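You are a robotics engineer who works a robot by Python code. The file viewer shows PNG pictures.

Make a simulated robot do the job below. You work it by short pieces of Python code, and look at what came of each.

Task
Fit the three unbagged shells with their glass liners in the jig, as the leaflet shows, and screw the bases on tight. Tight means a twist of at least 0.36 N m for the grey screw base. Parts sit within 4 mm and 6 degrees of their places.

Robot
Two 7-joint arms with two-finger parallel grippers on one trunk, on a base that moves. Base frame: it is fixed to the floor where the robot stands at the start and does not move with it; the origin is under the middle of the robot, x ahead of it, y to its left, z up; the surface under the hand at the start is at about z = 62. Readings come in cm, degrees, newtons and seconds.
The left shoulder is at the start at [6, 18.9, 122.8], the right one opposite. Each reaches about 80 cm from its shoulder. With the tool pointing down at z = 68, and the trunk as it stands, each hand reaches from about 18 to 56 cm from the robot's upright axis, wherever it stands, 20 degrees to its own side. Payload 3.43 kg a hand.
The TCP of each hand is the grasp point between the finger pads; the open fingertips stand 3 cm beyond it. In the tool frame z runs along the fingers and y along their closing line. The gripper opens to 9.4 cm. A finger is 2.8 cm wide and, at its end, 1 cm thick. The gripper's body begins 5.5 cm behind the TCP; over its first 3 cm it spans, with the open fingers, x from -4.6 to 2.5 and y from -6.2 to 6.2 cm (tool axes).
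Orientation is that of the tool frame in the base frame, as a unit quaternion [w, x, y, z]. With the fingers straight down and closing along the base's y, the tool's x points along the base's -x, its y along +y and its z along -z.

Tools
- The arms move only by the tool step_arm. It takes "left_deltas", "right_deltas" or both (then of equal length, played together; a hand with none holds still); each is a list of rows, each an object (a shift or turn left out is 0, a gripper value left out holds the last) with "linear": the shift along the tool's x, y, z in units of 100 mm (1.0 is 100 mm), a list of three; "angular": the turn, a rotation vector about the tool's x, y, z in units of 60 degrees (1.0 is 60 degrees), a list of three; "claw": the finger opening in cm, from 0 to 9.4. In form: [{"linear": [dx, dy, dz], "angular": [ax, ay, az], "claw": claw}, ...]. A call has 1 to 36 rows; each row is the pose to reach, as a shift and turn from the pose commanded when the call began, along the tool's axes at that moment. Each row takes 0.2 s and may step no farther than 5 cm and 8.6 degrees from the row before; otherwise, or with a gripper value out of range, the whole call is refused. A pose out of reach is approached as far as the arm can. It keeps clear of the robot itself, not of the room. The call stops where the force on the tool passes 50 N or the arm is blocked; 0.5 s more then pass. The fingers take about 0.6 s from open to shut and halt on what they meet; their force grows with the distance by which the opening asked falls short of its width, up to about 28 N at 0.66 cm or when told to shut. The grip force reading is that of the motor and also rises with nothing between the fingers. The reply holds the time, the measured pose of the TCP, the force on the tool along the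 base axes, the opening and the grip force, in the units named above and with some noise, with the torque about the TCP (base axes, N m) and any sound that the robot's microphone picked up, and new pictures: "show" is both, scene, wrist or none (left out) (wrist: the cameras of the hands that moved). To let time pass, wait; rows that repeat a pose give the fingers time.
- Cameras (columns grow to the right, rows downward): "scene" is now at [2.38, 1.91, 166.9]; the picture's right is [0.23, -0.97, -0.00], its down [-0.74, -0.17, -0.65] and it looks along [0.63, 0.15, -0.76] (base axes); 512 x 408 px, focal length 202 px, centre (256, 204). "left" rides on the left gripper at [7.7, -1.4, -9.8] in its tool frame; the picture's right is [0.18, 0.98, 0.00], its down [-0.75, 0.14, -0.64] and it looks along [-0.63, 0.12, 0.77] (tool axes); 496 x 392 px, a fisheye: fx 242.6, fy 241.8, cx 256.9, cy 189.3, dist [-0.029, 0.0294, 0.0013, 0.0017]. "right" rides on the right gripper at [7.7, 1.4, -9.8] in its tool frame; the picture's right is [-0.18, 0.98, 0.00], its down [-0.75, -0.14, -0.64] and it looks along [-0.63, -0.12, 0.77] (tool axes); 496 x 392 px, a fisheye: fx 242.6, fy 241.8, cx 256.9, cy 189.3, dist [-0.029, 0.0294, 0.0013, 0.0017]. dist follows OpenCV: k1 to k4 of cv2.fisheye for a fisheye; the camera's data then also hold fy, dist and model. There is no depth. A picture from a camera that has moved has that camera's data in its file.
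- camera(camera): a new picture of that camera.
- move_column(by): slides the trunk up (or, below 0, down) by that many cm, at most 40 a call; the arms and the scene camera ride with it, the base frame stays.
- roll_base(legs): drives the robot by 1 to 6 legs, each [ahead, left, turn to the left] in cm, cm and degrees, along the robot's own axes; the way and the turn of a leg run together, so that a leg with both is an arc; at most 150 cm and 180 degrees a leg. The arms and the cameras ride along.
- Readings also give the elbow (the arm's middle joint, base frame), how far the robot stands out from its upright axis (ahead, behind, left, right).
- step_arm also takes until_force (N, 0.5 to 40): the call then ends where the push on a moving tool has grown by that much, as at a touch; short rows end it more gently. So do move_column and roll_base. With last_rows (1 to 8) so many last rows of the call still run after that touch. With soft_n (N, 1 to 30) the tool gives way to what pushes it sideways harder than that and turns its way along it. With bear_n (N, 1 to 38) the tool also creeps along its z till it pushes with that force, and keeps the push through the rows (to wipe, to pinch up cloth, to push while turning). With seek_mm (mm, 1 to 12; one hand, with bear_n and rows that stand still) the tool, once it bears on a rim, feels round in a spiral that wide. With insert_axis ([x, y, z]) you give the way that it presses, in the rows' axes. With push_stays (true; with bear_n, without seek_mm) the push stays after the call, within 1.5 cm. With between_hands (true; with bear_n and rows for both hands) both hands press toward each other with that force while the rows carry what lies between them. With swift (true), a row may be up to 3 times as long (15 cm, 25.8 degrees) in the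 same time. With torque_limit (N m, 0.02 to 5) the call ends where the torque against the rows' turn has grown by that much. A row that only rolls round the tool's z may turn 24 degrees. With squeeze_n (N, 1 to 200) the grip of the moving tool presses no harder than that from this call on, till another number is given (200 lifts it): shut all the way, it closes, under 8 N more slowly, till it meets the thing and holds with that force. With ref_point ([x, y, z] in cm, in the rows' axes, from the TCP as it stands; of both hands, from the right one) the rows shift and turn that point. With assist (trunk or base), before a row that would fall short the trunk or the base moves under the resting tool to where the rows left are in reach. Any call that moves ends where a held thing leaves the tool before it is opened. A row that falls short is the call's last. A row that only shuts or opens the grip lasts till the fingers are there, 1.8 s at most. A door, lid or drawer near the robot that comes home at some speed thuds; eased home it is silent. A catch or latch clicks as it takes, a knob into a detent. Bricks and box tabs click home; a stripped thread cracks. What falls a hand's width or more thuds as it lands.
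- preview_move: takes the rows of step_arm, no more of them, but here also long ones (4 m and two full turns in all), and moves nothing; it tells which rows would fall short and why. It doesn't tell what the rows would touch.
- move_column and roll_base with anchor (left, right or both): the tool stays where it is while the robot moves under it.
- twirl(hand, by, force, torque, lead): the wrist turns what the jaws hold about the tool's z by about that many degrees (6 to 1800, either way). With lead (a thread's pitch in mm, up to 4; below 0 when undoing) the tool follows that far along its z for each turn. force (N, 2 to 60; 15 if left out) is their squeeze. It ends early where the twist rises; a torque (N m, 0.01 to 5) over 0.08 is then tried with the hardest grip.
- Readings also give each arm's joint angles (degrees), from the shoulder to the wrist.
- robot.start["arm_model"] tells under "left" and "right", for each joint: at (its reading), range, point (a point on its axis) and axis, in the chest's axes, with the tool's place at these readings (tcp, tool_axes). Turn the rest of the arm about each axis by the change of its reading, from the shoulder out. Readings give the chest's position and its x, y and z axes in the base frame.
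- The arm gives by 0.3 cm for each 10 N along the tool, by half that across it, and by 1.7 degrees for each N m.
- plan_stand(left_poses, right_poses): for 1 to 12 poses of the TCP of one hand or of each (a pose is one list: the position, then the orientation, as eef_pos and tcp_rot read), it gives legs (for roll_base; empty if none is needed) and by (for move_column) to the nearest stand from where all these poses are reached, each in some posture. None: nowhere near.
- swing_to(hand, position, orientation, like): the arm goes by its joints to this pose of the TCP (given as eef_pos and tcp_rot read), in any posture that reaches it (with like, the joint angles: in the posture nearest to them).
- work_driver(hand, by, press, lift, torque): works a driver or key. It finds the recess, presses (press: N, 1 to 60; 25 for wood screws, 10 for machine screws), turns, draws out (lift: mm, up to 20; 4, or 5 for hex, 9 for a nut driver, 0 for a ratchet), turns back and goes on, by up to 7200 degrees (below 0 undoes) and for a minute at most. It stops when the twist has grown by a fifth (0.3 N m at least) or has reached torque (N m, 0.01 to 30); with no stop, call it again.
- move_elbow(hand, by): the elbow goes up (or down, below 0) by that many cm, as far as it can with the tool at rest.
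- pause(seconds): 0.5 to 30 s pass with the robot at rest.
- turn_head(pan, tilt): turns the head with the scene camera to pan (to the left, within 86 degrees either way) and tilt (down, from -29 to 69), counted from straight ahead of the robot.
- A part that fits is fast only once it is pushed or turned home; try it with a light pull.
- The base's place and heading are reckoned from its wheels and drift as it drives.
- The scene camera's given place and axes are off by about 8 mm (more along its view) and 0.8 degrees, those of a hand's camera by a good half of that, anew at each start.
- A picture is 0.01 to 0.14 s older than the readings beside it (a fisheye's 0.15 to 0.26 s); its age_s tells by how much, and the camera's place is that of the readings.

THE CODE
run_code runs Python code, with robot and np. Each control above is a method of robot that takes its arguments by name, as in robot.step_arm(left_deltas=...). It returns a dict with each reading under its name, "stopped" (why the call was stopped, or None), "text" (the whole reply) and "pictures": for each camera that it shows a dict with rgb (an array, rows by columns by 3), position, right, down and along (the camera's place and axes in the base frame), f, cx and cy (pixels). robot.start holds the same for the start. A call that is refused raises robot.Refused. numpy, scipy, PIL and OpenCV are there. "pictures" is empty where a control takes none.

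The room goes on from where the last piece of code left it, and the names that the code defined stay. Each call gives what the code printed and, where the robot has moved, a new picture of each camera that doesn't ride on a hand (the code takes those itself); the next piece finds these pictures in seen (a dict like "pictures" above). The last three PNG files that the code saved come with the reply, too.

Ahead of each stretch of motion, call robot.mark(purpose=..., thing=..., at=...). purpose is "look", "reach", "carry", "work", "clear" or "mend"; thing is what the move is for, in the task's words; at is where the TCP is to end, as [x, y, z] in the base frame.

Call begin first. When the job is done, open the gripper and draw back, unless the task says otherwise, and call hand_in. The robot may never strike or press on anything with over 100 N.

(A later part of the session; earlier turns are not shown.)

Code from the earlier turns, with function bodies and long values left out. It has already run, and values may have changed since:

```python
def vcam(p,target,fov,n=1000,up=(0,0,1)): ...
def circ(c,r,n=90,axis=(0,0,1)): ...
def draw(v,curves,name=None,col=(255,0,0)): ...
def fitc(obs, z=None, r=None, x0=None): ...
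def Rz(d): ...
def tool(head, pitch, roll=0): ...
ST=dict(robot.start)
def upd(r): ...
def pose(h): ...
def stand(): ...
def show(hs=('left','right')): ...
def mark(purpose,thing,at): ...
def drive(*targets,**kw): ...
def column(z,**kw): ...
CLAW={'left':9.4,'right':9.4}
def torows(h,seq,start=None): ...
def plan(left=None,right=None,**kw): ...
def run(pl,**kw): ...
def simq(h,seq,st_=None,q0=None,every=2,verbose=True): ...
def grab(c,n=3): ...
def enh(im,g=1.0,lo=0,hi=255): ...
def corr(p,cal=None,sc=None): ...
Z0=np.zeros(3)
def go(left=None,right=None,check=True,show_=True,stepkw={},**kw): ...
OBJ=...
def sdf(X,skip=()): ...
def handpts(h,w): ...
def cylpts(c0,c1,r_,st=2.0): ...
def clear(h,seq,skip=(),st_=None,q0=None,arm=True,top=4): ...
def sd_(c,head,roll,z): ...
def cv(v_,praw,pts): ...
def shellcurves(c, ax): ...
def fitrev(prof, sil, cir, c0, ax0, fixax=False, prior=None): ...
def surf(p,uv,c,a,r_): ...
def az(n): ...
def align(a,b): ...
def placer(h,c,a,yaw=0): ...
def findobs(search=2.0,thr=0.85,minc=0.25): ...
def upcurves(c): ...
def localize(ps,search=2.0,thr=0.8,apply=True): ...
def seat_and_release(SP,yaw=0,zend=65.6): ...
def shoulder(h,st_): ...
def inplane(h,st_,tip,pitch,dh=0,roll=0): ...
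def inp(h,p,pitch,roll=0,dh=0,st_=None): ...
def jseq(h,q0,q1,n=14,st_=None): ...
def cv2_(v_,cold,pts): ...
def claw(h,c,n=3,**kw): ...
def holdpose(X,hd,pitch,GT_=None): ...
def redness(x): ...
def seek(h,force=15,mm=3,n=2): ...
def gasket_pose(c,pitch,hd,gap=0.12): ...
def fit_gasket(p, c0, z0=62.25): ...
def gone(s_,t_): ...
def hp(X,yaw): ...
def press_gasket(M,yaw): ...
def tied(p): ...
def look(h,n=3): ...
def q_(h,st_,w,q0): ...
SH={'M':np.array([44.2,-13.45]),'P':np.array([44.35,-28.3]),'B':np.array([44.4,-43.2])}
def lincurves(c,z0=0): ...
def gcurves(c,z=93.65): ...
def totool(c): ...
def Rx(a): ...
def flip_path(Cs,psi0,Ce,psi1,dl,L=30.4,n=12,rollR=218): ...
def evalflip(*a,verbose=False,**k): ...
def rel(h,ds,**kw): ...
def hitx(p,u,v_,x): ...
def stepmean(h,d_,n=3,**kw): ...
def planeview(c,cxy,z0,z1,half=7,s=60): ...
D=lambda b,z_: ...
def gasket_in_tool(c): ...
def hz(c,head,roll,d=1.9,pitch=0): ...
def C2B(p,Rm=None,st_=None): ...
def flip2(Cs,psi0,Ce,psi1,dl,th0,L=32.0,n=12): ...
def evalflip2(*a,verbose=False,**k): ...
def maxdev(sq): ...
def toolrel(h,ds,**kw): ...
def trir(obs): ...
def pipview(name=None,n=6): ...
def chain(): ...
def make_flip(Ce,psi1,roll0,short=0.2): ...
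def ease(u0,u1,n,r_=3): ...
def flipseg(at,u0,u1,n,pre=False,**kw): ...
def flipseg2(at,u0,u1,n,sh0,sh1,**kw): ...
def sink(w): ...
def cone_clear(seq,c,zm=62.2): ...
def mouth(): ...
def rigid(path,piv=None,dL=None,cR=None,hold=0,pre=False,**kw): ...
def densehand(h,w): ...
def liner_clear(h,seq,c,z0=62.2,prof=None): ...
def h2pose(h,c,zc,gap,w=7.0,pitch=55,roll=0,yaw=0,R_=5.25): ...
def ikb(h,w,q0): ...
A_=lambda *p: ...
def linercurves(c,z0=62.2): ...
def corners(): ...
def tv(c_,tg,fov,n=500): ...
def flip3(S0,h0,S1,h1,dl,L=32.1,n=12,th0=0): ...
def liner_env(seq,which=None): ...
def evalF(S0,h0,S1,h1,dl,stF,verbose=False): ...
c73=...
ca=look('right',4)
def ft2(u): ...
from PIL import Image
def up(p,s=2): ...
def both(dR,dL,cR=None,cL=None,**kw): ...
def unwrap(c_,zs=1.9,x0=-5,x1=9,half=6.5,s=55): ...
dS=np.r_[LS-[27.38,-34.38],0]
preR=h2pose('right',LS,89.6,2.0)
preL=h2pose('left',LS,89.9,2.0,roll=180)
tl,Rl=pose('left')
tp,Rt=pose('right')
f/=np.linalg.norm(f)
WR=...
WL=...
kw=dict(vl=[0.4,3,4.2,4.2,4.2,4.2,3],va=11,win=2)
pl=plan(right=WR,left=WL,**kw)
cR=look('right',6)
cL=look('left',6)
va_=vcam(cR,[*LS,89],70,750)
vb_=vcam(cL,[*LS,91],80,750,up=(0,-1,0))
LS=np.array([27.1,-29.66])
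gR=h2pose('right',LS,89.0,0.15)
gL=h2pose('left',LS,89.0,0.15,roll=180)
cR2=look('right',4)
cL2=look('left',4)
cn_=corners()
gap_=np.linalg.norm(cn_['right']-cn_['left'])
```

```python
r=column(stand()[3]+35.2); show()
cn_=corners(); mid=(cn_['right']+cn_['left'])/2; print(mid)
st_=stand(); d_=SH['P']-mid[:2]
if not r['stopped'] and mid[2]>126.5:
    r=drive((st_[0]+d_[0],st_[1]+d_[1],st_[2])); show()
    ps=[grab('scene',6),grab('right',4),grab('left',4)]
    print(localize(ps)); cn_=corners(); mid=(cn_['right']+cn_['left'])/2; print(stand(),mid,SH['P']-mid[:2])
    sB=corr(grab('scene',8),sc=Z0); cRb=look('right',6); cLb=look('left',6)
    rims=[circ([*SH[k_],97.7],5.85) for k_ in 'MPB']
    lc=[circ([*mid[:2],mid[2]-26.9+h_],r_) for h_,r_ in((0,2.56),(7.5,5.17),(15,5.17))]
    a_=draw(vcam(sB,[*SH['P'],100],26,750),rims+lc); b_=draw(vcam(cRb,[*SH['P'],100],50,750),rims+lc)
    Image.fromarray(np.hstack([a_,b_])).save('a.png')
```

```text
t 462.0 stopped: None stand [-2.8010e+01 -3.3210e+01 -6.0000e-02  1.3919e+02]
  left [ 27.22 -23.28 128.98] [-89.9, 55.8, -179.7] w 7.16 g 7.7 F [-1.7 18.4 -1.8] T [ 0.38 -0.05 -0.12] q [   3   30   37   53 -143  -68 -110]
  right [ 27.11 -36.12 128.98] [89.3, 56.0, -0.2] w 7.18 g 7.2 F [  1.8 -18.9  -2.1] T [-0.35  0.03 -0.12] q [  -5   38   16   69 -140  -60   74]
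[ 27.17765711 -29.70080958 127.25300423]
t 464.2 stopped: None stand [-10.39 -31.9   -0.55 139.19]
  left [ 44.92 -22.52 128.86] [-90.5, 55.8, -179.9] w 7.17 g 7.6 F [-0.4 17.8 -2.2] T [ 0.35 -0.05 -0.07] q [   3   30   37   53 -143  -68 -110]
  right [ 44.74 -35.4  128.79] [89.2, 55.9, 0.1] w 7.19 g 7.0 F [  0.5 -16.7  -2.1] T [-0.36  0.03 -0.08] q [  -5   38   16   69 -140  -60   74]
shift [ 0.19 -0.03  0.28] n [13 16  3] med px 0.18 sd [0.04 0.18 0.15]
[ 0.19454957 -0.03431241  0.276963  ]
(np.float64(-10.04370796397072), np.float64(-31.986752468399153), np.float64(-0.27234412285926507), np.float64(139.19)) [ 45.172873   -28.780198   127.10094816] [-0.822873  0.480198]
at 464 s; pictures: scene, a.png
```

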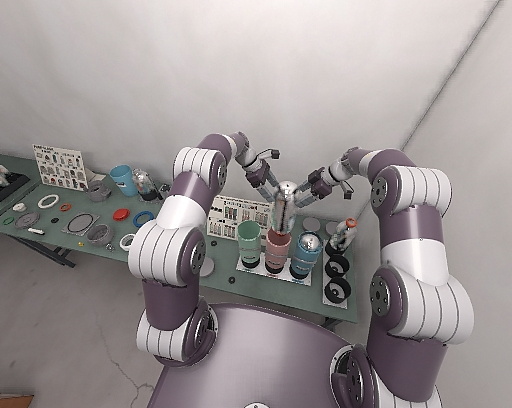

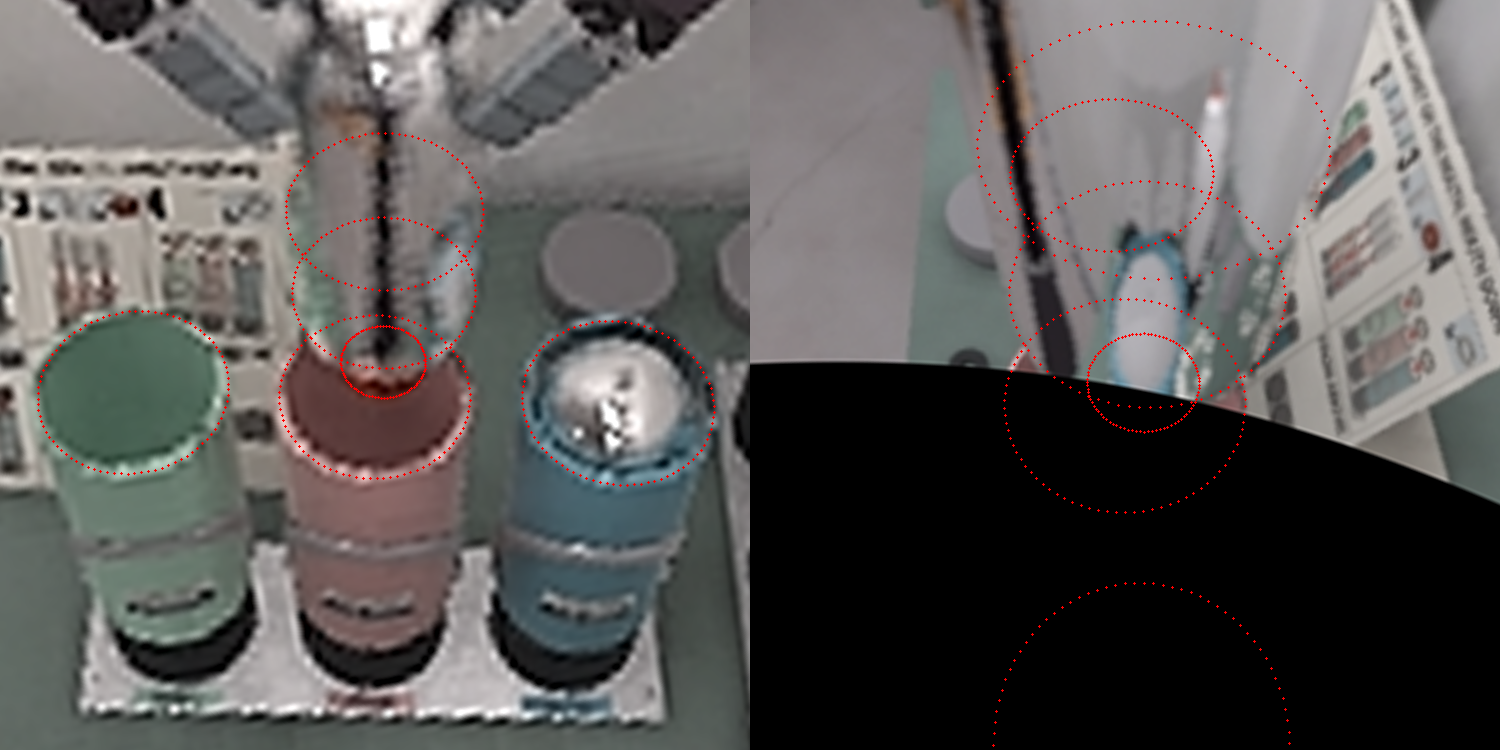

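```python
d_=np.array([-0.8,0.58,0])
r=both([d_*0.4,d_*0.8,d_,d_],[d_*0.4,d_*0.8,d_,d_],bear_n=18,between_hands=True)
cn_=corners(); mid=(cn_['right']+cn_['left'])/2; print(mid,SH['P'])
if np.linalg.norm(mid[:2]-SH['P'])<0.35:
    r=column(stand()[3]-(mid[2]-103.0)); show(); cn_=corners(); mid=(cn_['right']+cn_['left'])/2; print(mid)
    if not r['stopped']:
        r=column(stand()[3]-(mid[2]-98.8),until_force=6); show(); print(corners())
sB=corr(grab('scene',6),sc=Z0); cRb=look('right',6); cLb=look('left',6)
a_=draw(vcam(cRb,[*SH['P'],98],55,750),[]); b_=draw(vcam(cLb,[*SH['P'],99],70,750,up=(0,-1,0)),[])
Image.fromarray(np.hstack([a_,b_])).save('a.png')
```

```text
t 465.4 stopped: None stand [-10.18 -32.09  -0.27 139.18]
  left [ 44.29 -21.8  128.81] [-90.3, 55.8, -179.9] w 7.17 g 7.5 F [-0.4 17.8 -2.6] T [ 0.41 -0.06 -0.11] q [   4   28   38   54 -142  -67 -111]
  right [ 44.15 -34.68 128.89] [89.3, 55.9, -0.2] w 7.19 g 7.4 F [  0.7 -18.6  -1.8] T [-0.33  0.06 -0.12] q [  -6   36   17   71 -139  -58   74]
  > left joints allow a turn about the tool's z of: [60.0, -280.0] / right joints allow a turn about the tool's z of: [100.0, -250.0]
[ 44.2299985  -28.24073658 127.12567426] [ 44.35 -28.3 ]
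t 468.8 stopped: None stand [-10.22 -32.11  -0.27 115.27]
  left [ 44.11 -21.77 104.94] [-90.1, 55.8, -179.7] w 7.18 g 8.3 F [-0.3 18.5 -2.2] T [ 0.41 -0.06 -0.15] q [   4   28   38   54 -142  -67 -111]
  right [ 43.96 -34.57 104.93] [89.1, 56.0, -0.3] w 7.19 g 7.2 F [  1.5 -18.4  -2.8] T [-0.35  0.07 -0.1 ] q [  -6   36   18   71 -139  -58   73]
[ 44.04780558 -28.16879288 103.20719934]
t 472.3 stopped: the force on the tool changed by as much as was asked; the commanded pose is now the measured one stand [-10.38 -32.04  -0.27 110.74]
  left [ 44.14 -21.82 100.73] [-89.7, 55.9, -179.5] w 6.91 g 0.2 F [0.8 0.  0.1] T [-0.02 -0.03 -0.02] q [   4   28   38   54 -143  -67 -111]
  right [ 44.13 -34.67 100.73] [89.2, 56.0, -0.3] w 6.95 g 0.5 F [ 0.4  0.3 -0.6] T [-0.05 -0.04 -0.08] q [  -6   36   18   70 -140  -59   74]
  > stopped: the force on the tool changed by as much as was asked; the commanded pose is now the measured one
{'right': array([ 44.15632504, -31.87088095,  98.99713763]), 'left': array([ 44.14146276, -24.62081969,  99.00044464])}
at 472 s; pictures: scene, a.png
```

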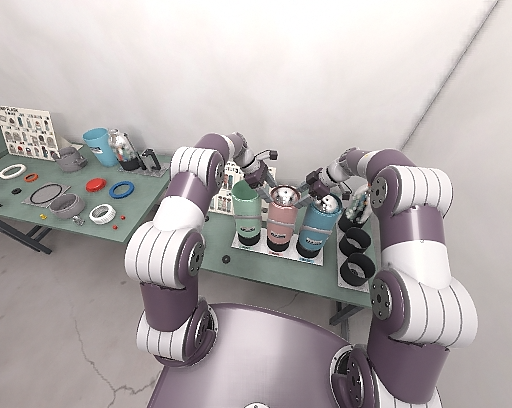

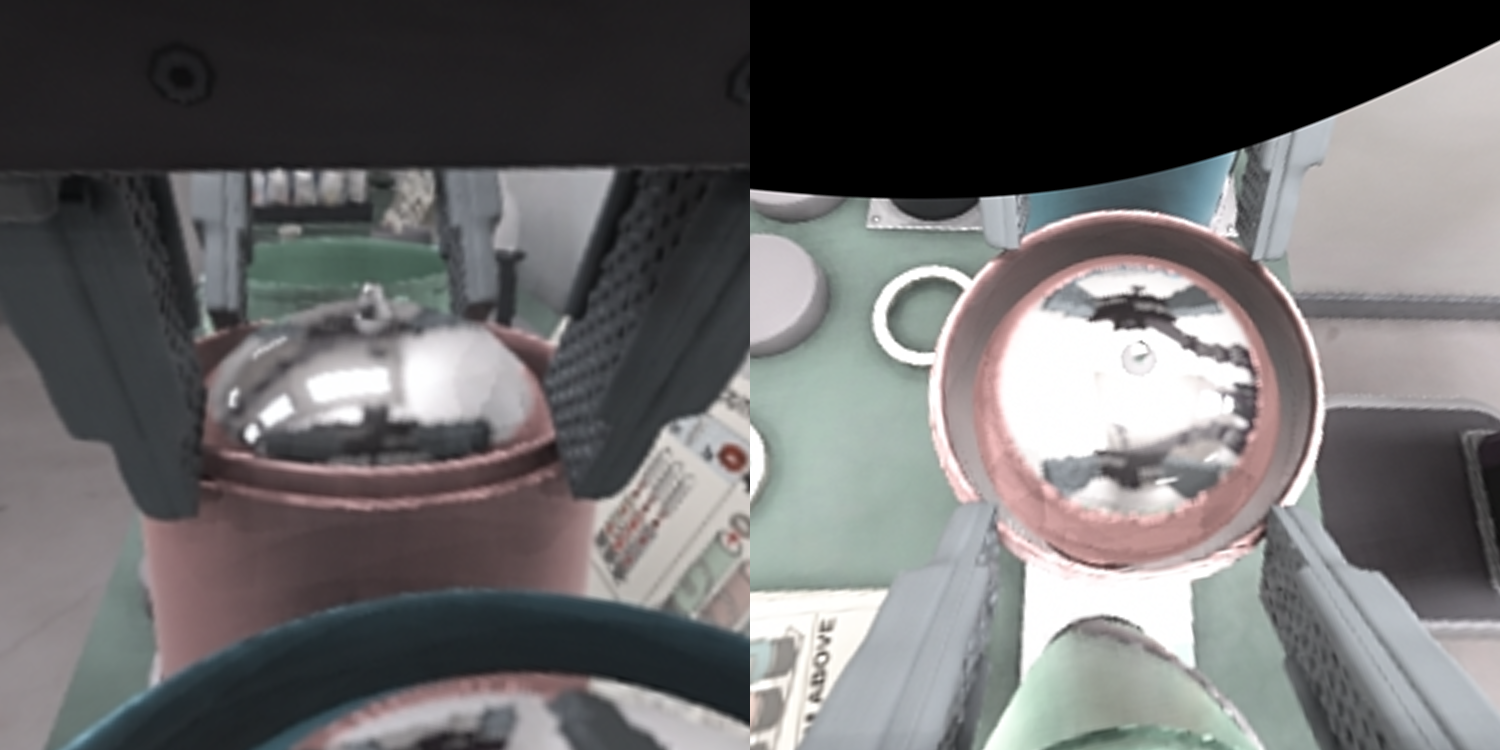

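```python
print(ST['text'][-400:])
Image.fromarray(planeview(cRb,SH['P'],92,104,8,60)).save('b.png')
v=vcam(sB,[44.4,-36,98],26,1000); draw(v,[],'a.png')
```

```text
-36.86, 130.11]
trunk travel left (down, up): [-68.1, 30.9]
robot x, y, heading: [3.73, -33.3, 22.8]
stands out: [59.7, 25.9, 27.8, 26.1]
chest position: [3.88, -33.26, 110.74]
chest axes: [[0.9232, 0.3844, -0.0023], [-0.3844, 0.9232, 0.0], [0.0021, 0.0009, 1.0]]
head pan, tilt: [13.1, 49.7]
stopped: the force on the tool changed by as much as was asked; the commanded pose is now the measured one
at 472 s; pictures: b.png, a.png
```

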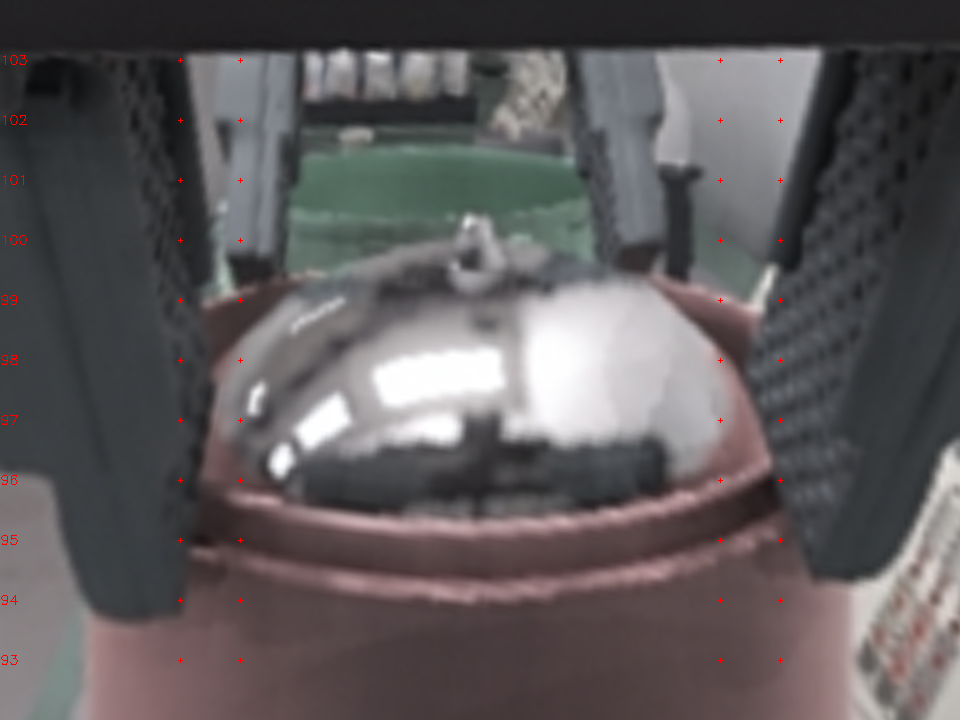

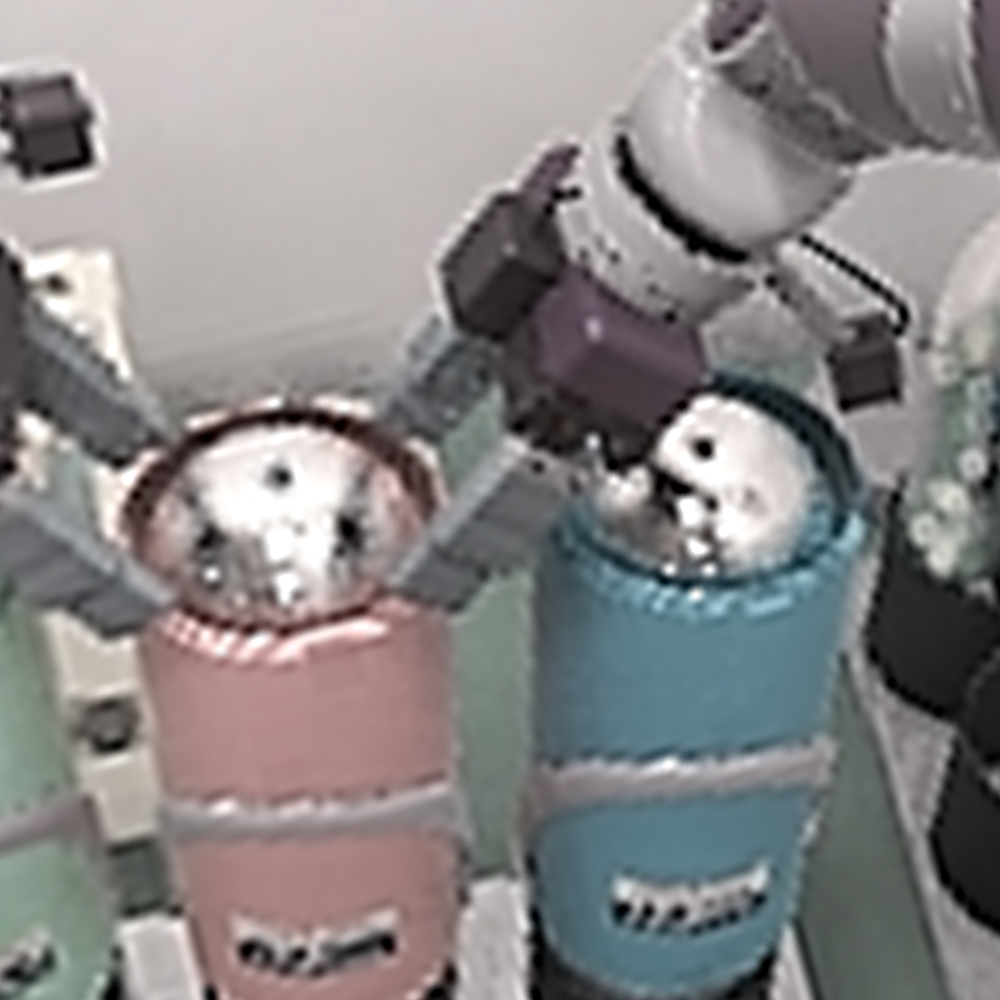

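```python
OBJ['pink']=(44.35,-28.3,6.8,69,97.9); OBJ['domeP']=(44.35,-28.3,3.5,97,100.6)
L3c=np.array([63.6,-63.95]); print(OBJ['liner3'])
tp,Rt=pose('right'); tl,Rl=pose('left')
WR=[(tp+[-0.3,-0.8,3.2],Rt,7),(A_(41.5,-42,110),tool(70,46,0),7),(A_(41,-53,107),tool(35,26,0),7),(A_(48,-62.5,97.5),tool(6,5,0),7),(*hz([59.3,-63.95,93.95],0,0),7)]
WL=[(tl+[-0.3,0.8,3.2],Rl,7),(A_(41,-16,107),tool(-78,48,160),6),(A_(37.5,-9,107),tool(-56,36,115),5),(A_(34,-4,104),tool(-32,24,65),4),(A_(33,-2,100),tool(-12,14,22),3)]
kw=dict(vl=[2,4,4,4,2.5],va=12,win=2)
CLAW['left']=CLAW['right']=7
pl=plan(right=WR,left=WL,**kw); print(len(pl['right']))
for h in pl: clear(h,pl[h][2:],top=4)
t_=robot.preview_move(**{h+'_deltas':torows(h,pl[h]) for h in pl})['text']; print(t_)
```

```text
(np.float64(63.6), np.float64(-63.95), 5.25, 62.2, 95.0)
22
left clearance [(3.0, 'hand', 'mint', 0), (3.1, 'hand', 'domeP', 0), (3.2, 'hand', 'pink', 0), (12.9, 'wrist', 'mint', 0)]
   ik err 0.0 min margin 22 min|J6| 62 end q [ 41  17  39 123 -53 -76 -21]
right clearance [(-0.5, 'hand', 'liner3', 19), (3.4, 'hand', 'blue', 10), (3.5, 'hand', 'domeB', 1), (3.7, 'hand', 'domeP', 0)]
   ik err 0.0 min margin 25 min|J6| 49 end q [ 17  56  30  70 -19 -67   8]
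every row is in reach
at 472 s; pictures: scene
```

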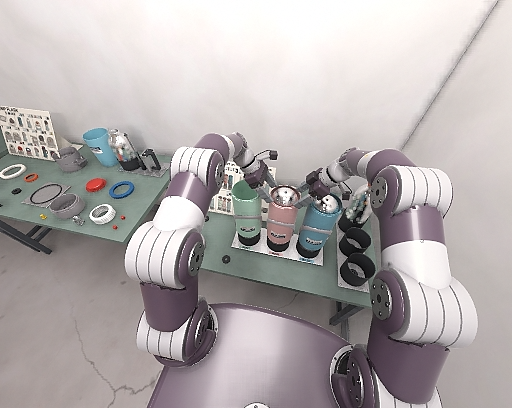

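```python
mark('reach','orange gasket',hz([*L3c,94.0],0,0)[0])
r=run(pl,swift=True); show()
c90=look('right',6); v=vcam(c90,[*L3c,93.6],36,900); v['rgb']=enh(v['rgb'],0.8); draw(v,[circ([*L3c,93.85],2.55),circ([*L3c,94.87],2.55)],'a.png')
```

```text
t 477.6 stopped: None stand [-10.41 -32.21  -0.27 110.8 ]
  left [32.94 -1.92 99.78] [-11.8, 13.7, 21.9] w 3.04 g 0.0 F [ 0.2 -0.2 -0.3] T [0.03 0.01 0.03] q [ 41   5  57 112 -54 -72 -16]
  right [ 57.33 -63.79  94.1 ] [0.2, 0.2, -0.0] w 7.02 g 0.2 F [-0.3  1.2  0.1] T [-0.01  0.04 -0.02] q [ 17  49  47  55 -20 -63   9]
  > left joints allow a turn about the tool's z of: [160.0, -190.0] / right joints allow a turn about the tool's z of: [160.0, -180.0]
at 478 s; pictures: scene, a.png
```

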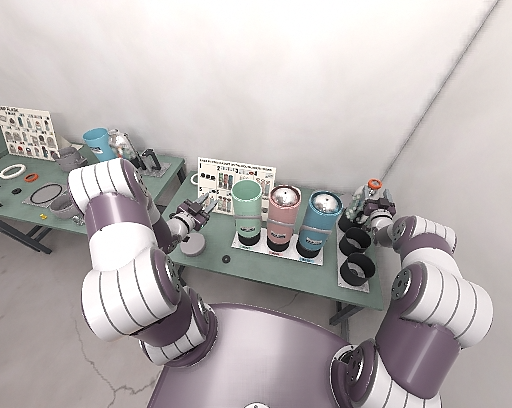

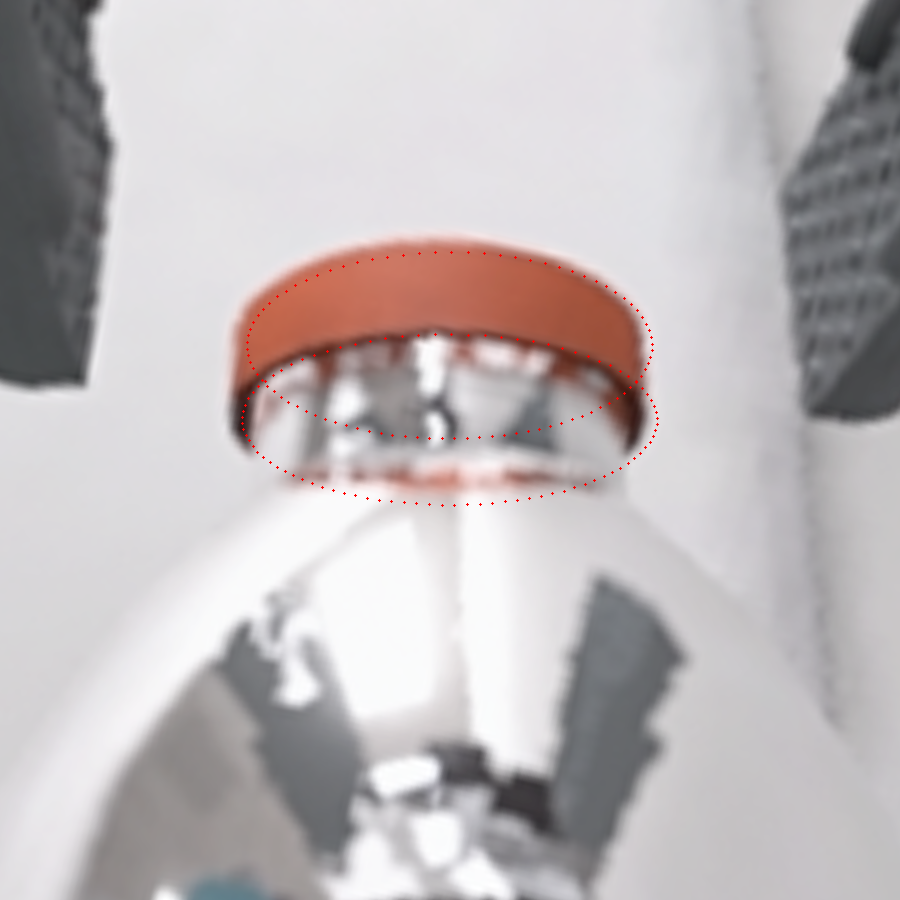

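```python
cg3,_=fitrev(np.array([[0,2.55],[1.0,2.55]]),[(v,[(234,340),(231,400),(643,340),(646,395)])],[(v,0,2.55,[(245,390),(320,347),(435,331),(550,345),(630,390)]),(v,1.15,2.55,[(255,295),(330,253),(435,238),(540,253),(615,292)])],np.array([*L3c,93.85]),[0,0,1],fixax=True)
L3c=np.array([np.clip(cg3[0],63.4,63.75),cg3[1]-0.08]); print(L3c)
g=hz([*L3c,94.0],0,0)
r=go(right=[(g[0]-[1.0,0,0],g[1],6.6),(*g,5.9)],vl=1.6,win=2)
r=claw('right',3.5,2); show(['right'])
if 4.85<ST['right_width']<5.2:
    mark('work','orange gasket',g[0]+[0,0,0.5])
    r=rel('right',[(0,0.12,0.1),(0,0.3,0.22),(0,0.45,0.32),(0,0.3,0.42),(0,0.1,0.5),(0,0.1,0.5),(0,0.1,0.5)]); print(ST['right_mean force'])
c91=look('right',6); v=vcam(c91,[*L3c,93.6],40,900); v['rgb']=enh(v['rgb'],0.8); draw(v,[],'a.png')
```

```text
fit [ 63.54 -63.81  93.83] [0. 0. 1.] tilt 0.0 res [ 0.01  0.    0.02  0.01 -0.03  0.    0.02  0.01 -0.04 -0.01  0.01  0.02
  0.   -0.03]
[ 63.54237781 -63.88631462]
t 479.3 stopped: None stand [-10.4  -32.22  -0.27 110.8 ]
  right [ 61.64 -63.96  93.79] [-0.1, -0.2, 0.0] w 5.91 g 0.0 F [-0.8 -0.4 -0.2] T [ 0.02 -0.02  0.03] q [ 16  58  39  46 -19 -56  11]
  > right joints allow a turn about the tool's z of: [160.0, -180.0]
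t 480.1 stopped: None stand [-10.41 -32.21  -0.27 110.8 ]
  right [ 61.65 -63.98  93.79] [-0.1, -0.1, 0.1] w 5.0 g 27.7 F [-0.2 -0.7  1.2] T [-0.   -0.03  0.  ] q [ 16  58  39  46 -19 -55  11]
  > right joints allow a turn about the tool's z of: [160.0, -180.0]
t 480.1 stopped: None stand [-10.41 -32.21  -0.27 110.8 ]
  right [ 61.65 -63.98  93.79] [-0.1, -0.1, 0.1] w 5.0 g 27.7 F [-0.2 -0.7  1.2] T [-0.   -0.03  0.  ] q [ 16  58  39  46 -19 -55  11]
  > right joints allow a turn about the tool's z of: [160.0, -180.0]
t 481.6 stopped: None stand [-10.4  -32.22  -0.27 110.8 ]
  right [ 61.87 -63.95  94.38] [-0.1, -0.1, 0.1] w 5.0 g 28.0 F [-0.7 -1.   0.4] T [-0.01  0.    0.01] q [ 15  57  40  47 -19 -55  11]
  > right joints allow a turn about the tool's z of: [160.0, -180.0] / heard: pop
[0.26, 0.04, -0.27]
at 482 s; pictures: scene, a.png
```

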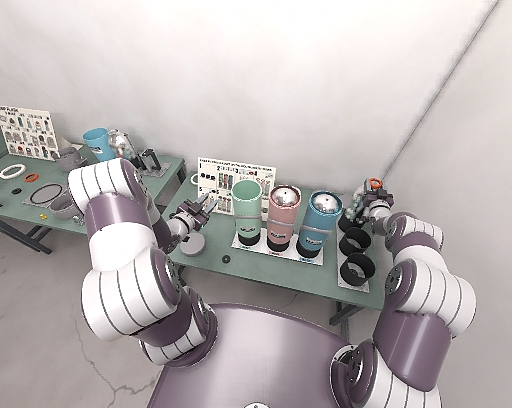

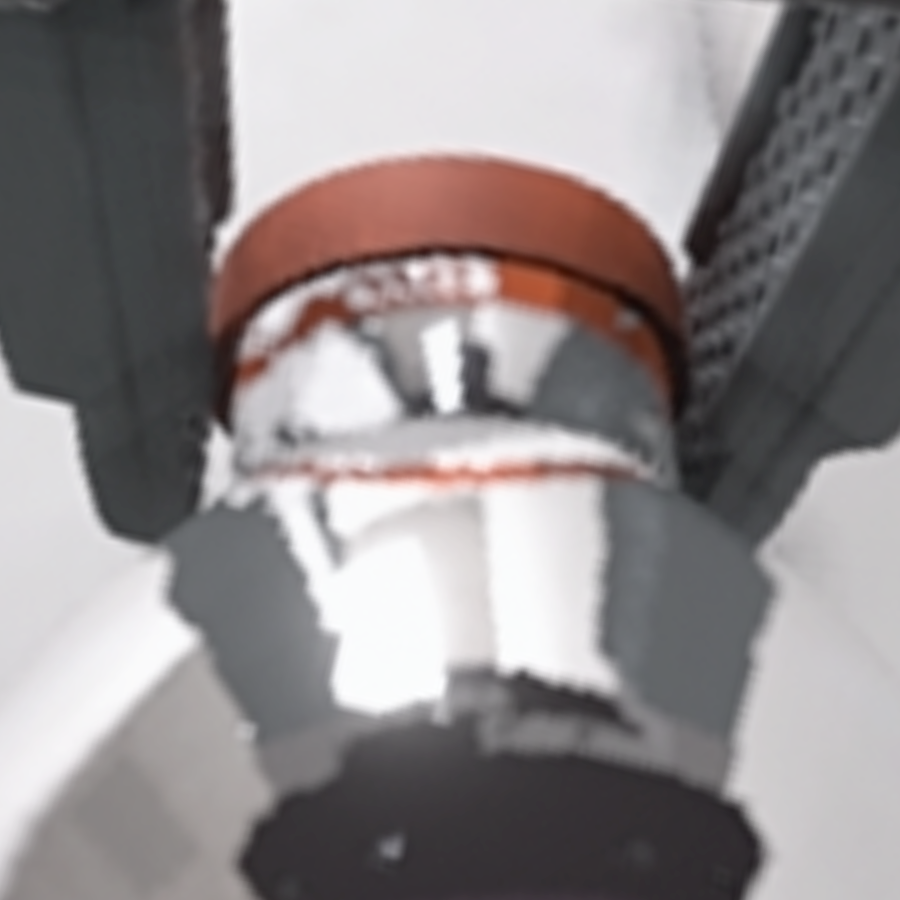

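```python
G=np.array([27.05,-30.0]); HG=-12
mark('carry','orange gasket',hz([*G,63.7],HG,180)[0])
r=rel('right',[(0,0,0.5),(-0.2,0,1.2),(-1.5,0,1.7),(-4,0.3,2.0),(-7.5,0.8,1.7),(-11,1.3,1.2),(-13.5,1.6,0.8),(-14.5,1.7,0.7)])
r=drive((-28,-33,0)); r=column(99.5); show()
ps=[grab('scene',6),grab('right',4),grab('left',4)]; print(localize(ps),stand())
tp,Rt=pose('right')
W=[(A_(24.5,-56,81),tool(-2,0,28)),(A_(22,-47,75.5),tool(-6,0,80)),(A_(22.6,-37,70),tool(-10,0,140)),hz([26.3,-30.6,67],HG,178),hz([*G,64.6],HG,180),hz([*G,63.7],HG,180)]
kw=dict(vl=[4,4.2,4.2,4,1.8,0.6],va=13,win=2)
pl=plan(right=W,**kw); clear('right',pl['right'],top=4); t_=robot.preview_move(right_deltas=torows('right',pl['right']))['text']; print(t_)
```

```text
t 483.8 stopped: None stand [-10.44 -32.21  -0.27 110.8 ]
  right [ 47.35 -62.03  95.11] [-0.1, -0.1, 0.1] w 5.0 g 27.9 F [ 0.1 -1.   0.3] T [-0.01  0.02 -0.02] q [ 19  30  62  75 -20 -78   4]
  > right joints allow a turn about the tool's z of: [170.0, -180.0]
t 487.6 stopped: None stand [-27.82 -33.21  -0.38  99.63]
  left [15.71 -3.08 88.5 ] [-11.9, 13.9, 22.0] w 3.04 g 0.1 F [-0.1 -0.7  0.2] T [0.02 0.   0.03] q [ 41   4  57 111 -54 -72 -16]
  right [ 29.74 -63.19  83.76] [-0.0, -0.2, 0.1] w 5.0 g 28.0 F [ 1.2 -0.1 -0.7] T [ 0.   -0.04  0.  ] q [ 19  30  62  75 -20 -78   4]
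shift [-0.29  0.04  0.27] n [11  0 17] med px 0.15 sd [0.05 0.17 0.15]
[-0.28779318  0.0413404   0.27163669] (np.float64(-27.948665997897436), np.float64(-33.30297742464271), np.float64(-0.10604102174961738), np.float64(99.63))
right clearance [(0.1, 'hand', 'table', 18), (6.8, 'hand', 'rack1', 2), (6.8, 'wrist', 'table', 18), (9.3, 'hand', 'pink', 15)]
   ik err 0.0 min margin 10 min|J6| 78 end q [-45  86  48  25  59 -78 162]
every row is in reach
at 488 s; pictures: scene
```

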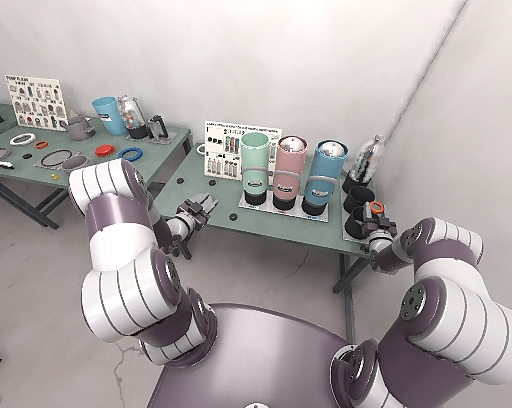

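```python
if 'every row' in t_:
    r=run(pl,swift=True); show(['right'])
    r=claw('right',6.4,2)
    c92=look('right',8); v=vcam(c92,[*G,63],30,900); v['rgb']=enh(v['rgb'],0.7); draw(v,[circ([*G,63.42],2.52,n=40)],'a.png')
```

```text
t 491.9 stopped: None stand [-27.82 -33.07  -0.11  99.64]
  right [ 25.31 -29.43  63.73] [-12.1, -0.1, 179.6] w 5.0 g 27.6 F [ 0.1 -0.6 -0.9] T [ 0.01 -0.   -0.01] q [-45  85  50  23  59 -78 161]
  > right joints allow a turn about the tool's z of: [10.0, -340.0]
t 493.3 stopped: None stand [-27.81 -33.08  -0.11  99.64]
  right [ 25.2  -29.54  63.74] [-11.9, 0.2, -180.0] w 6.42 g 0.0 F [ 0.4 -0.1 -0.5] T [-0.01  0.01  0.04] q [-44  84  50  23  58 -78 161]
  > right joints allow a turn about the tool's z of: [10.0, -340.0]
at 493 s; pictures: scene, a.png
```

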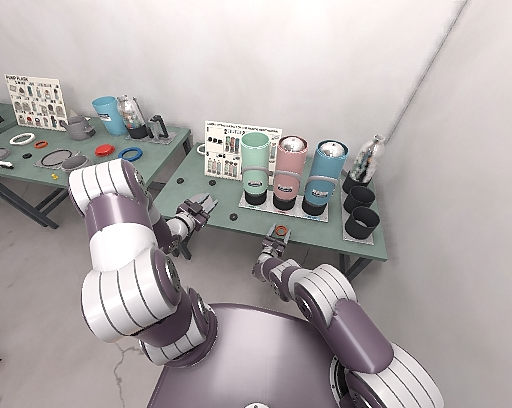

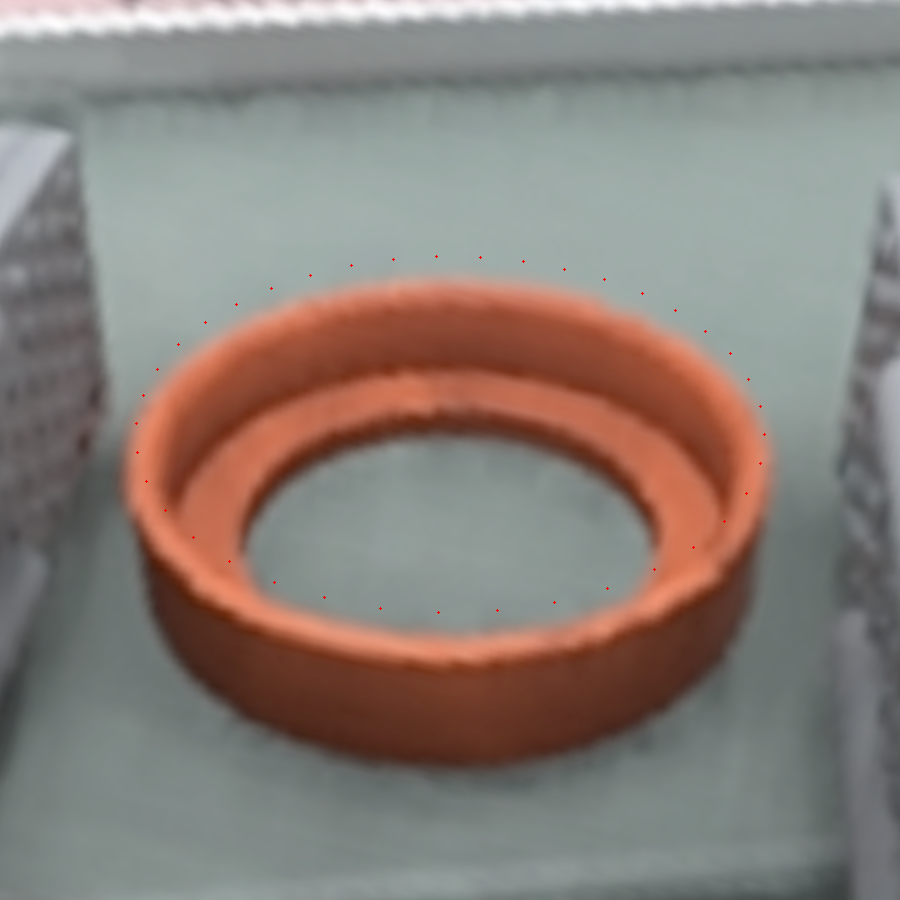

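```python
gf=fitc([(v,[(125,475),(773,470),(448,279),(455,668),(220,602),(690,595),(220,342),(680,337)])],z=63.42); print(gf); G=gf[0][:2]
OBJ['gasket']=(G[0],G[1],2.56,62.2,63.45)
tp,Rt=pose('right'); f=Rt[:,2].copy(); f[2]=0
WR=[(tp+[0,0,2.6]-1.2*f,Rt,6.6),(A_(22.5,-38,71),tool(-9,0,140),6.6),(A_(23,-51,81),tool(-4,0,75),6.6),(A_(30,-62.0,92),tool(0,0,15),6.6),(A_(37,-63.8,94.3),tool(0,0,0),6.6)]
kw=dict(vl=[1.5,4.5,5,5,4],va=13,win=2)
pl=plan(right=WR,**kw); clear('right',pl['right'][1:],top=3)
print([round(float(sdf(densehand('right',w_)@Rm.T+p)['gasket'].min()),1) for p,Rm,w_ in pl['right'][:6]])
t_=robot.preview_move(right_deltas=torows('right',pl['right']))['text']; print(t_)
print(simq('right',[(*hz([*L3c,94.45],0,0,2.0),5)],(-12.5,-33.1,0,99.6),[19,50,40,55,-20,-63,9]))
if 'every row' in t_:
    mark('reach','glass liner',hz([*L3c,94.45],0,0,2.0)[0])
    r=run(pl,swift=True); r=drive((-12.5,-33.1,0)); show()
    ps=[grab('scene',6),grab('right',4),grab('left',4)]; print(localize(ps),stand())
    c93=look('right',6); v=vcam(c93,[*L3c,93.4],30,900); v['rgb']=enh(v['rgb'],1.5); draw(v,[circ([*L3c,94.35],2.22,n=40),circ([*L3c,92.6],2.22,n=40)],'a.png')
```

```text
(array([ 26.56, -29.97,  63.42,   2.53]), np.float64(0.038))
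right clearance [(0.6, 'hand', 'gasket', 0), (1.5, 'hand', 'table', 0), (7.6, 'wrist', 'table', 0)]
   ik err 0.0 min margin 10 min|J6| 61 end q [ 17  29  41  80 -20 -61  10]
[0.5, 0.6, 1.4, 2.1, 2.7, 4.8]
every row is in reach
0 [ 62. -64.  94.] [ 14  45  34  56 -20 -46  14] 0.0 elb [ 20. -59. 111.] wr [ 41. -64.  94.]
[(array([ 14.02096276,  44.55054166,  33.56243678,  56.28032508,
       -19.66620193, -46.04277733,  13.91534006]), np.float64(0.0), np.float64(2.0063540696287695e-14), array([[ -6.63      , -51.99      ,  89.65      ],
       [ -6.64017793, -51.99082465,  99.64999979],
       [  4.14750179, -54.68130819, 110.9756417 ],
       [ 19.918047  , -58.62324114, 110.87187165],
       [ 28.27585995, -60.70792234, 107.29967806],
       [ 41.04236857, -63.88641363,  94.4546031 ],
       [ 48.04237553, -63.88631443,  94.4562    ]]))]
t 499.4 stopped: None stand [-12.04 -33.06  -0.17  99.6 ]
  left [31.34 -2.89 88.5 ] [-11.6, 13.9, 22.0] w 3.04 g 0.1 F [ 0.7 -0.1  0.2] T [0.   0.01 0.02] q [ 41   4  57 111 -54 -72 -16]
  right [ 52.87 -63.95  94.11] [-0.4, 0.2, -0.1] w 6.61 g 0.0 F [ 0.3  0.7 -0.1] T [0.03 0.01 0.02] q [ 17  22  54  70 -20 -57  11]
shift [-0.1   0.13  0.09] n [14  0 14] med px 0.16 sd [0.05 0.16 0.14]
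[-0.09646234  0.13107491  0.09273981] (np.float64(-12.085506496211694), np.float64(-32.94686341586663), np.float64(-0.07500529393463948), np.float64(99.6))
at 499 s; pictures: scene, a.png
```

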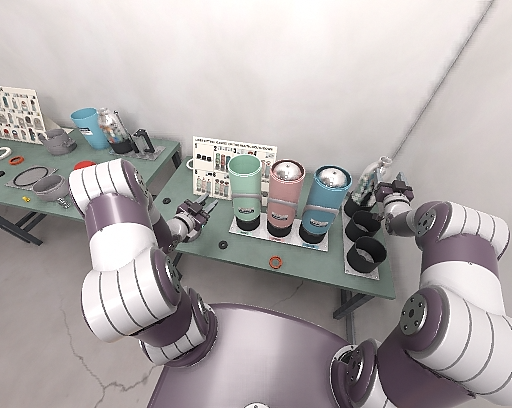

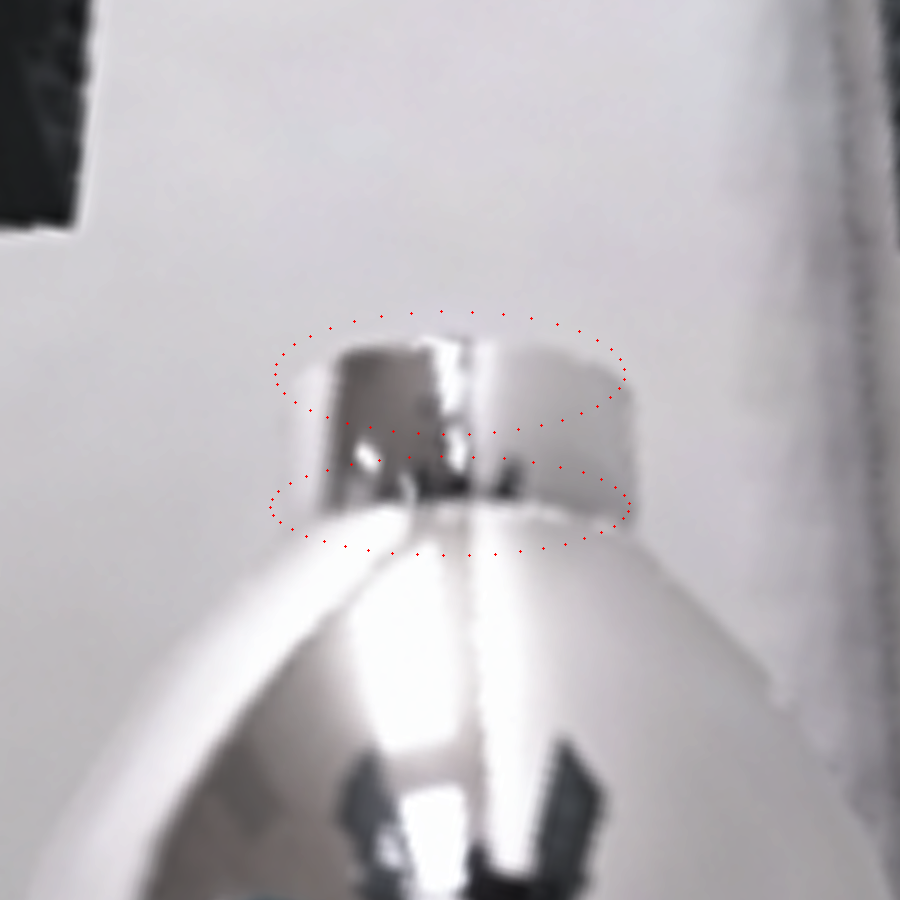

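```python
L2p=np.array([49.6,-64.15])
va_=planeview(c73,L2p,88,98,6,60); vb_=planeview(c93,L3c,88,98,6,60)
Image.fromarray(np.hstack([enh(va_,2.0),enh(vb_,2.0)])).save('a.png'); print(c73['position'],c93['position'])
va_=vcam(totool(ca),[0,0,2],45,600,up=(-1,0,0)); draw(va_,[],'b.png')
```

```text
[ 33.89332861 -62.7701405   86.99546318] [ 43.54051952 -62.31008561  86.8702257 ]
at 499 s; pictures: a.png, b.png
```

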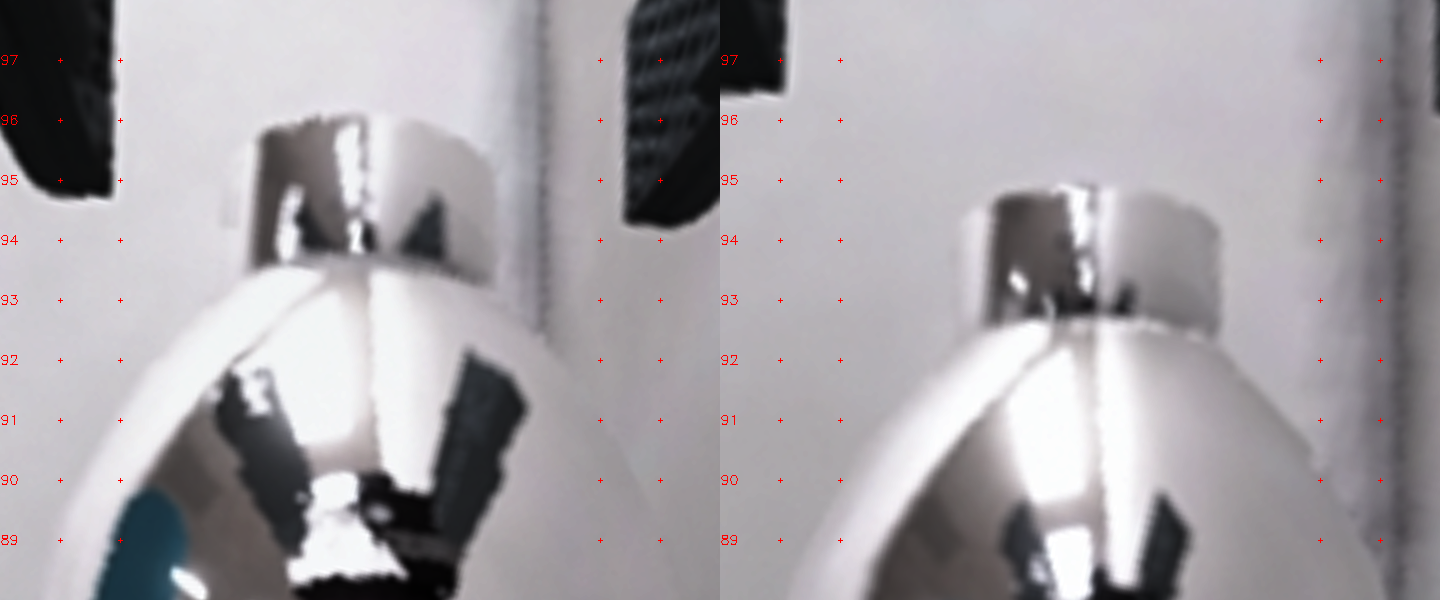

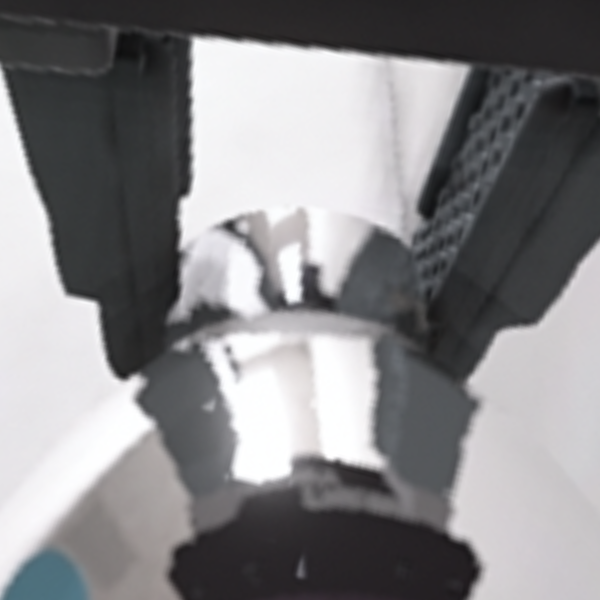

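```python
r=go(right=[(A_(57.4,-63.95,94.3),tool(0,0,0),6.6)],vl=2.5,win=2)
c94=look('right',8)
ims=[enh(planeview(c_,L3c,86,98,6.5,55),2.0) for c_ in (c90,c94)]
Image.fromarray(np.hstack(ims)).save('a.png'); print(c90['position'],c94['position'])
```

```text
t 500.7 stopped: None stand [-1.228e+01 -3.293e+01 -8.000e-02  9.958e+01]
  right [ 57.32 -63.78  94.52] [-0.3, 0.1, -0.1] w 6.61 g 0.2 F [ 0.4 -0.6 -0.2] T [0.02 0.01 0.  ] q [ 15  31  48  61 -19 -51  12]
  > right joints allow a turn about the tool's z of: [160.0, -190.0]
[ 47.98517369 -62.44301222  86.85968708] [ 47.99178821 -62.35876237  87.26690857]
at 501 s; pictures: scene, a.png
```

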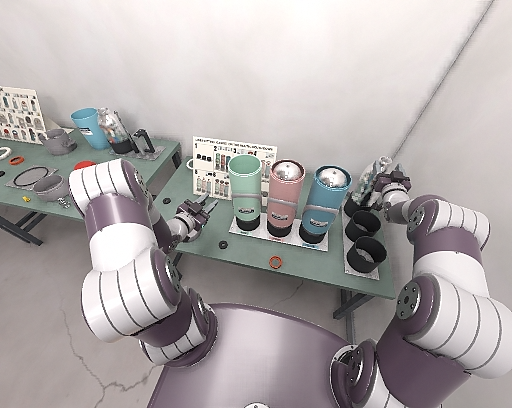

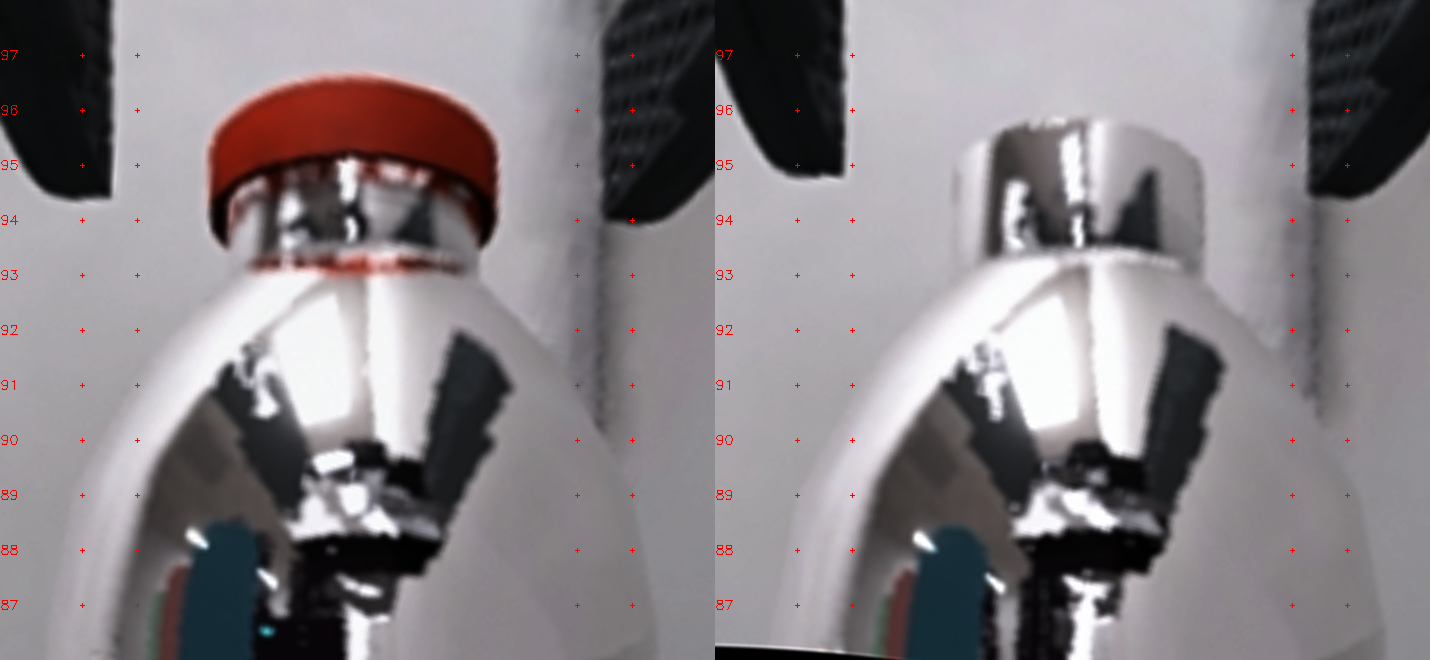

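```python
L3c=np.array([63.55,-64.05])
g=hz([*L3c,94.4],0,0,2.0)
r=go(right=[(g[0]-[1.0,0,0],g[1],6.0),(*g,5.4)],vl=1.6,win=2)
r=claw('right',3.0,2)
ca=look('right',4)
mark('carry','glass liner',hz([26,-36,106.6],-12,0)[0])
if 4.36<ST['right_width']<4.56:
    r=column(stand()[3]+12.4); show(['right'])
    cb=look('right',4)
    va_=vcam(totool(ca),[0,0,2],45,600,up=(-1,0,0)); vb_=vcam(totool(cb),[0,0,2],45,600,up=(-1,0,0))
    Image.fromarray(np.hstack([va_['rgb'],vb_['rgb']])).save('a.png')
```

```text
t 502.3 stopped: None stand [-1.227e+01 -3.294e+01 -7.000e-02  9.958e+01]
  right [ 61.63 -64.13  94.27] [0.3, -0.0, 0.0] w 5.39 g 0.0 F [-0.4  1.1  0.1] T [ 0.01 -0.02  0.  ] q [ 15  42  40  51 -21 -45  15]
  > right joints allow a turn about the tool's z of: [160.0, -190.0]
t 503.7 stopped: None stand [-1.214e+01 -3.301e+01 -8.000e-02  9.959e+01]
  right [ 61.64 -64.1   94.27] [0.2, -0.1, -0.1] w 4.39 g 28.0 F [-0.5  0.2 -0.8] T [-0.06  0.03  0.  ] q [ 14  41  40  51 -21 -45  15]
  > right joints allow a turn about the tool's z of: [160.0, -190.0]
t 505.8 stopped: None stand [-1.2190e+01 -3.3000e+01 -8.0000e-02  1.1187e+02]
  right [ 61.58 -64.21 106.75] [0.2, -0.1, 0.1] w 4.39 g 27.8 F [ 0.3 -0.1 -4.2] T [-0.01  0.05  0.02] q [ 14  41  40  52 -21 -45  15]
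at 506 s; pictures: scene, a.png
```

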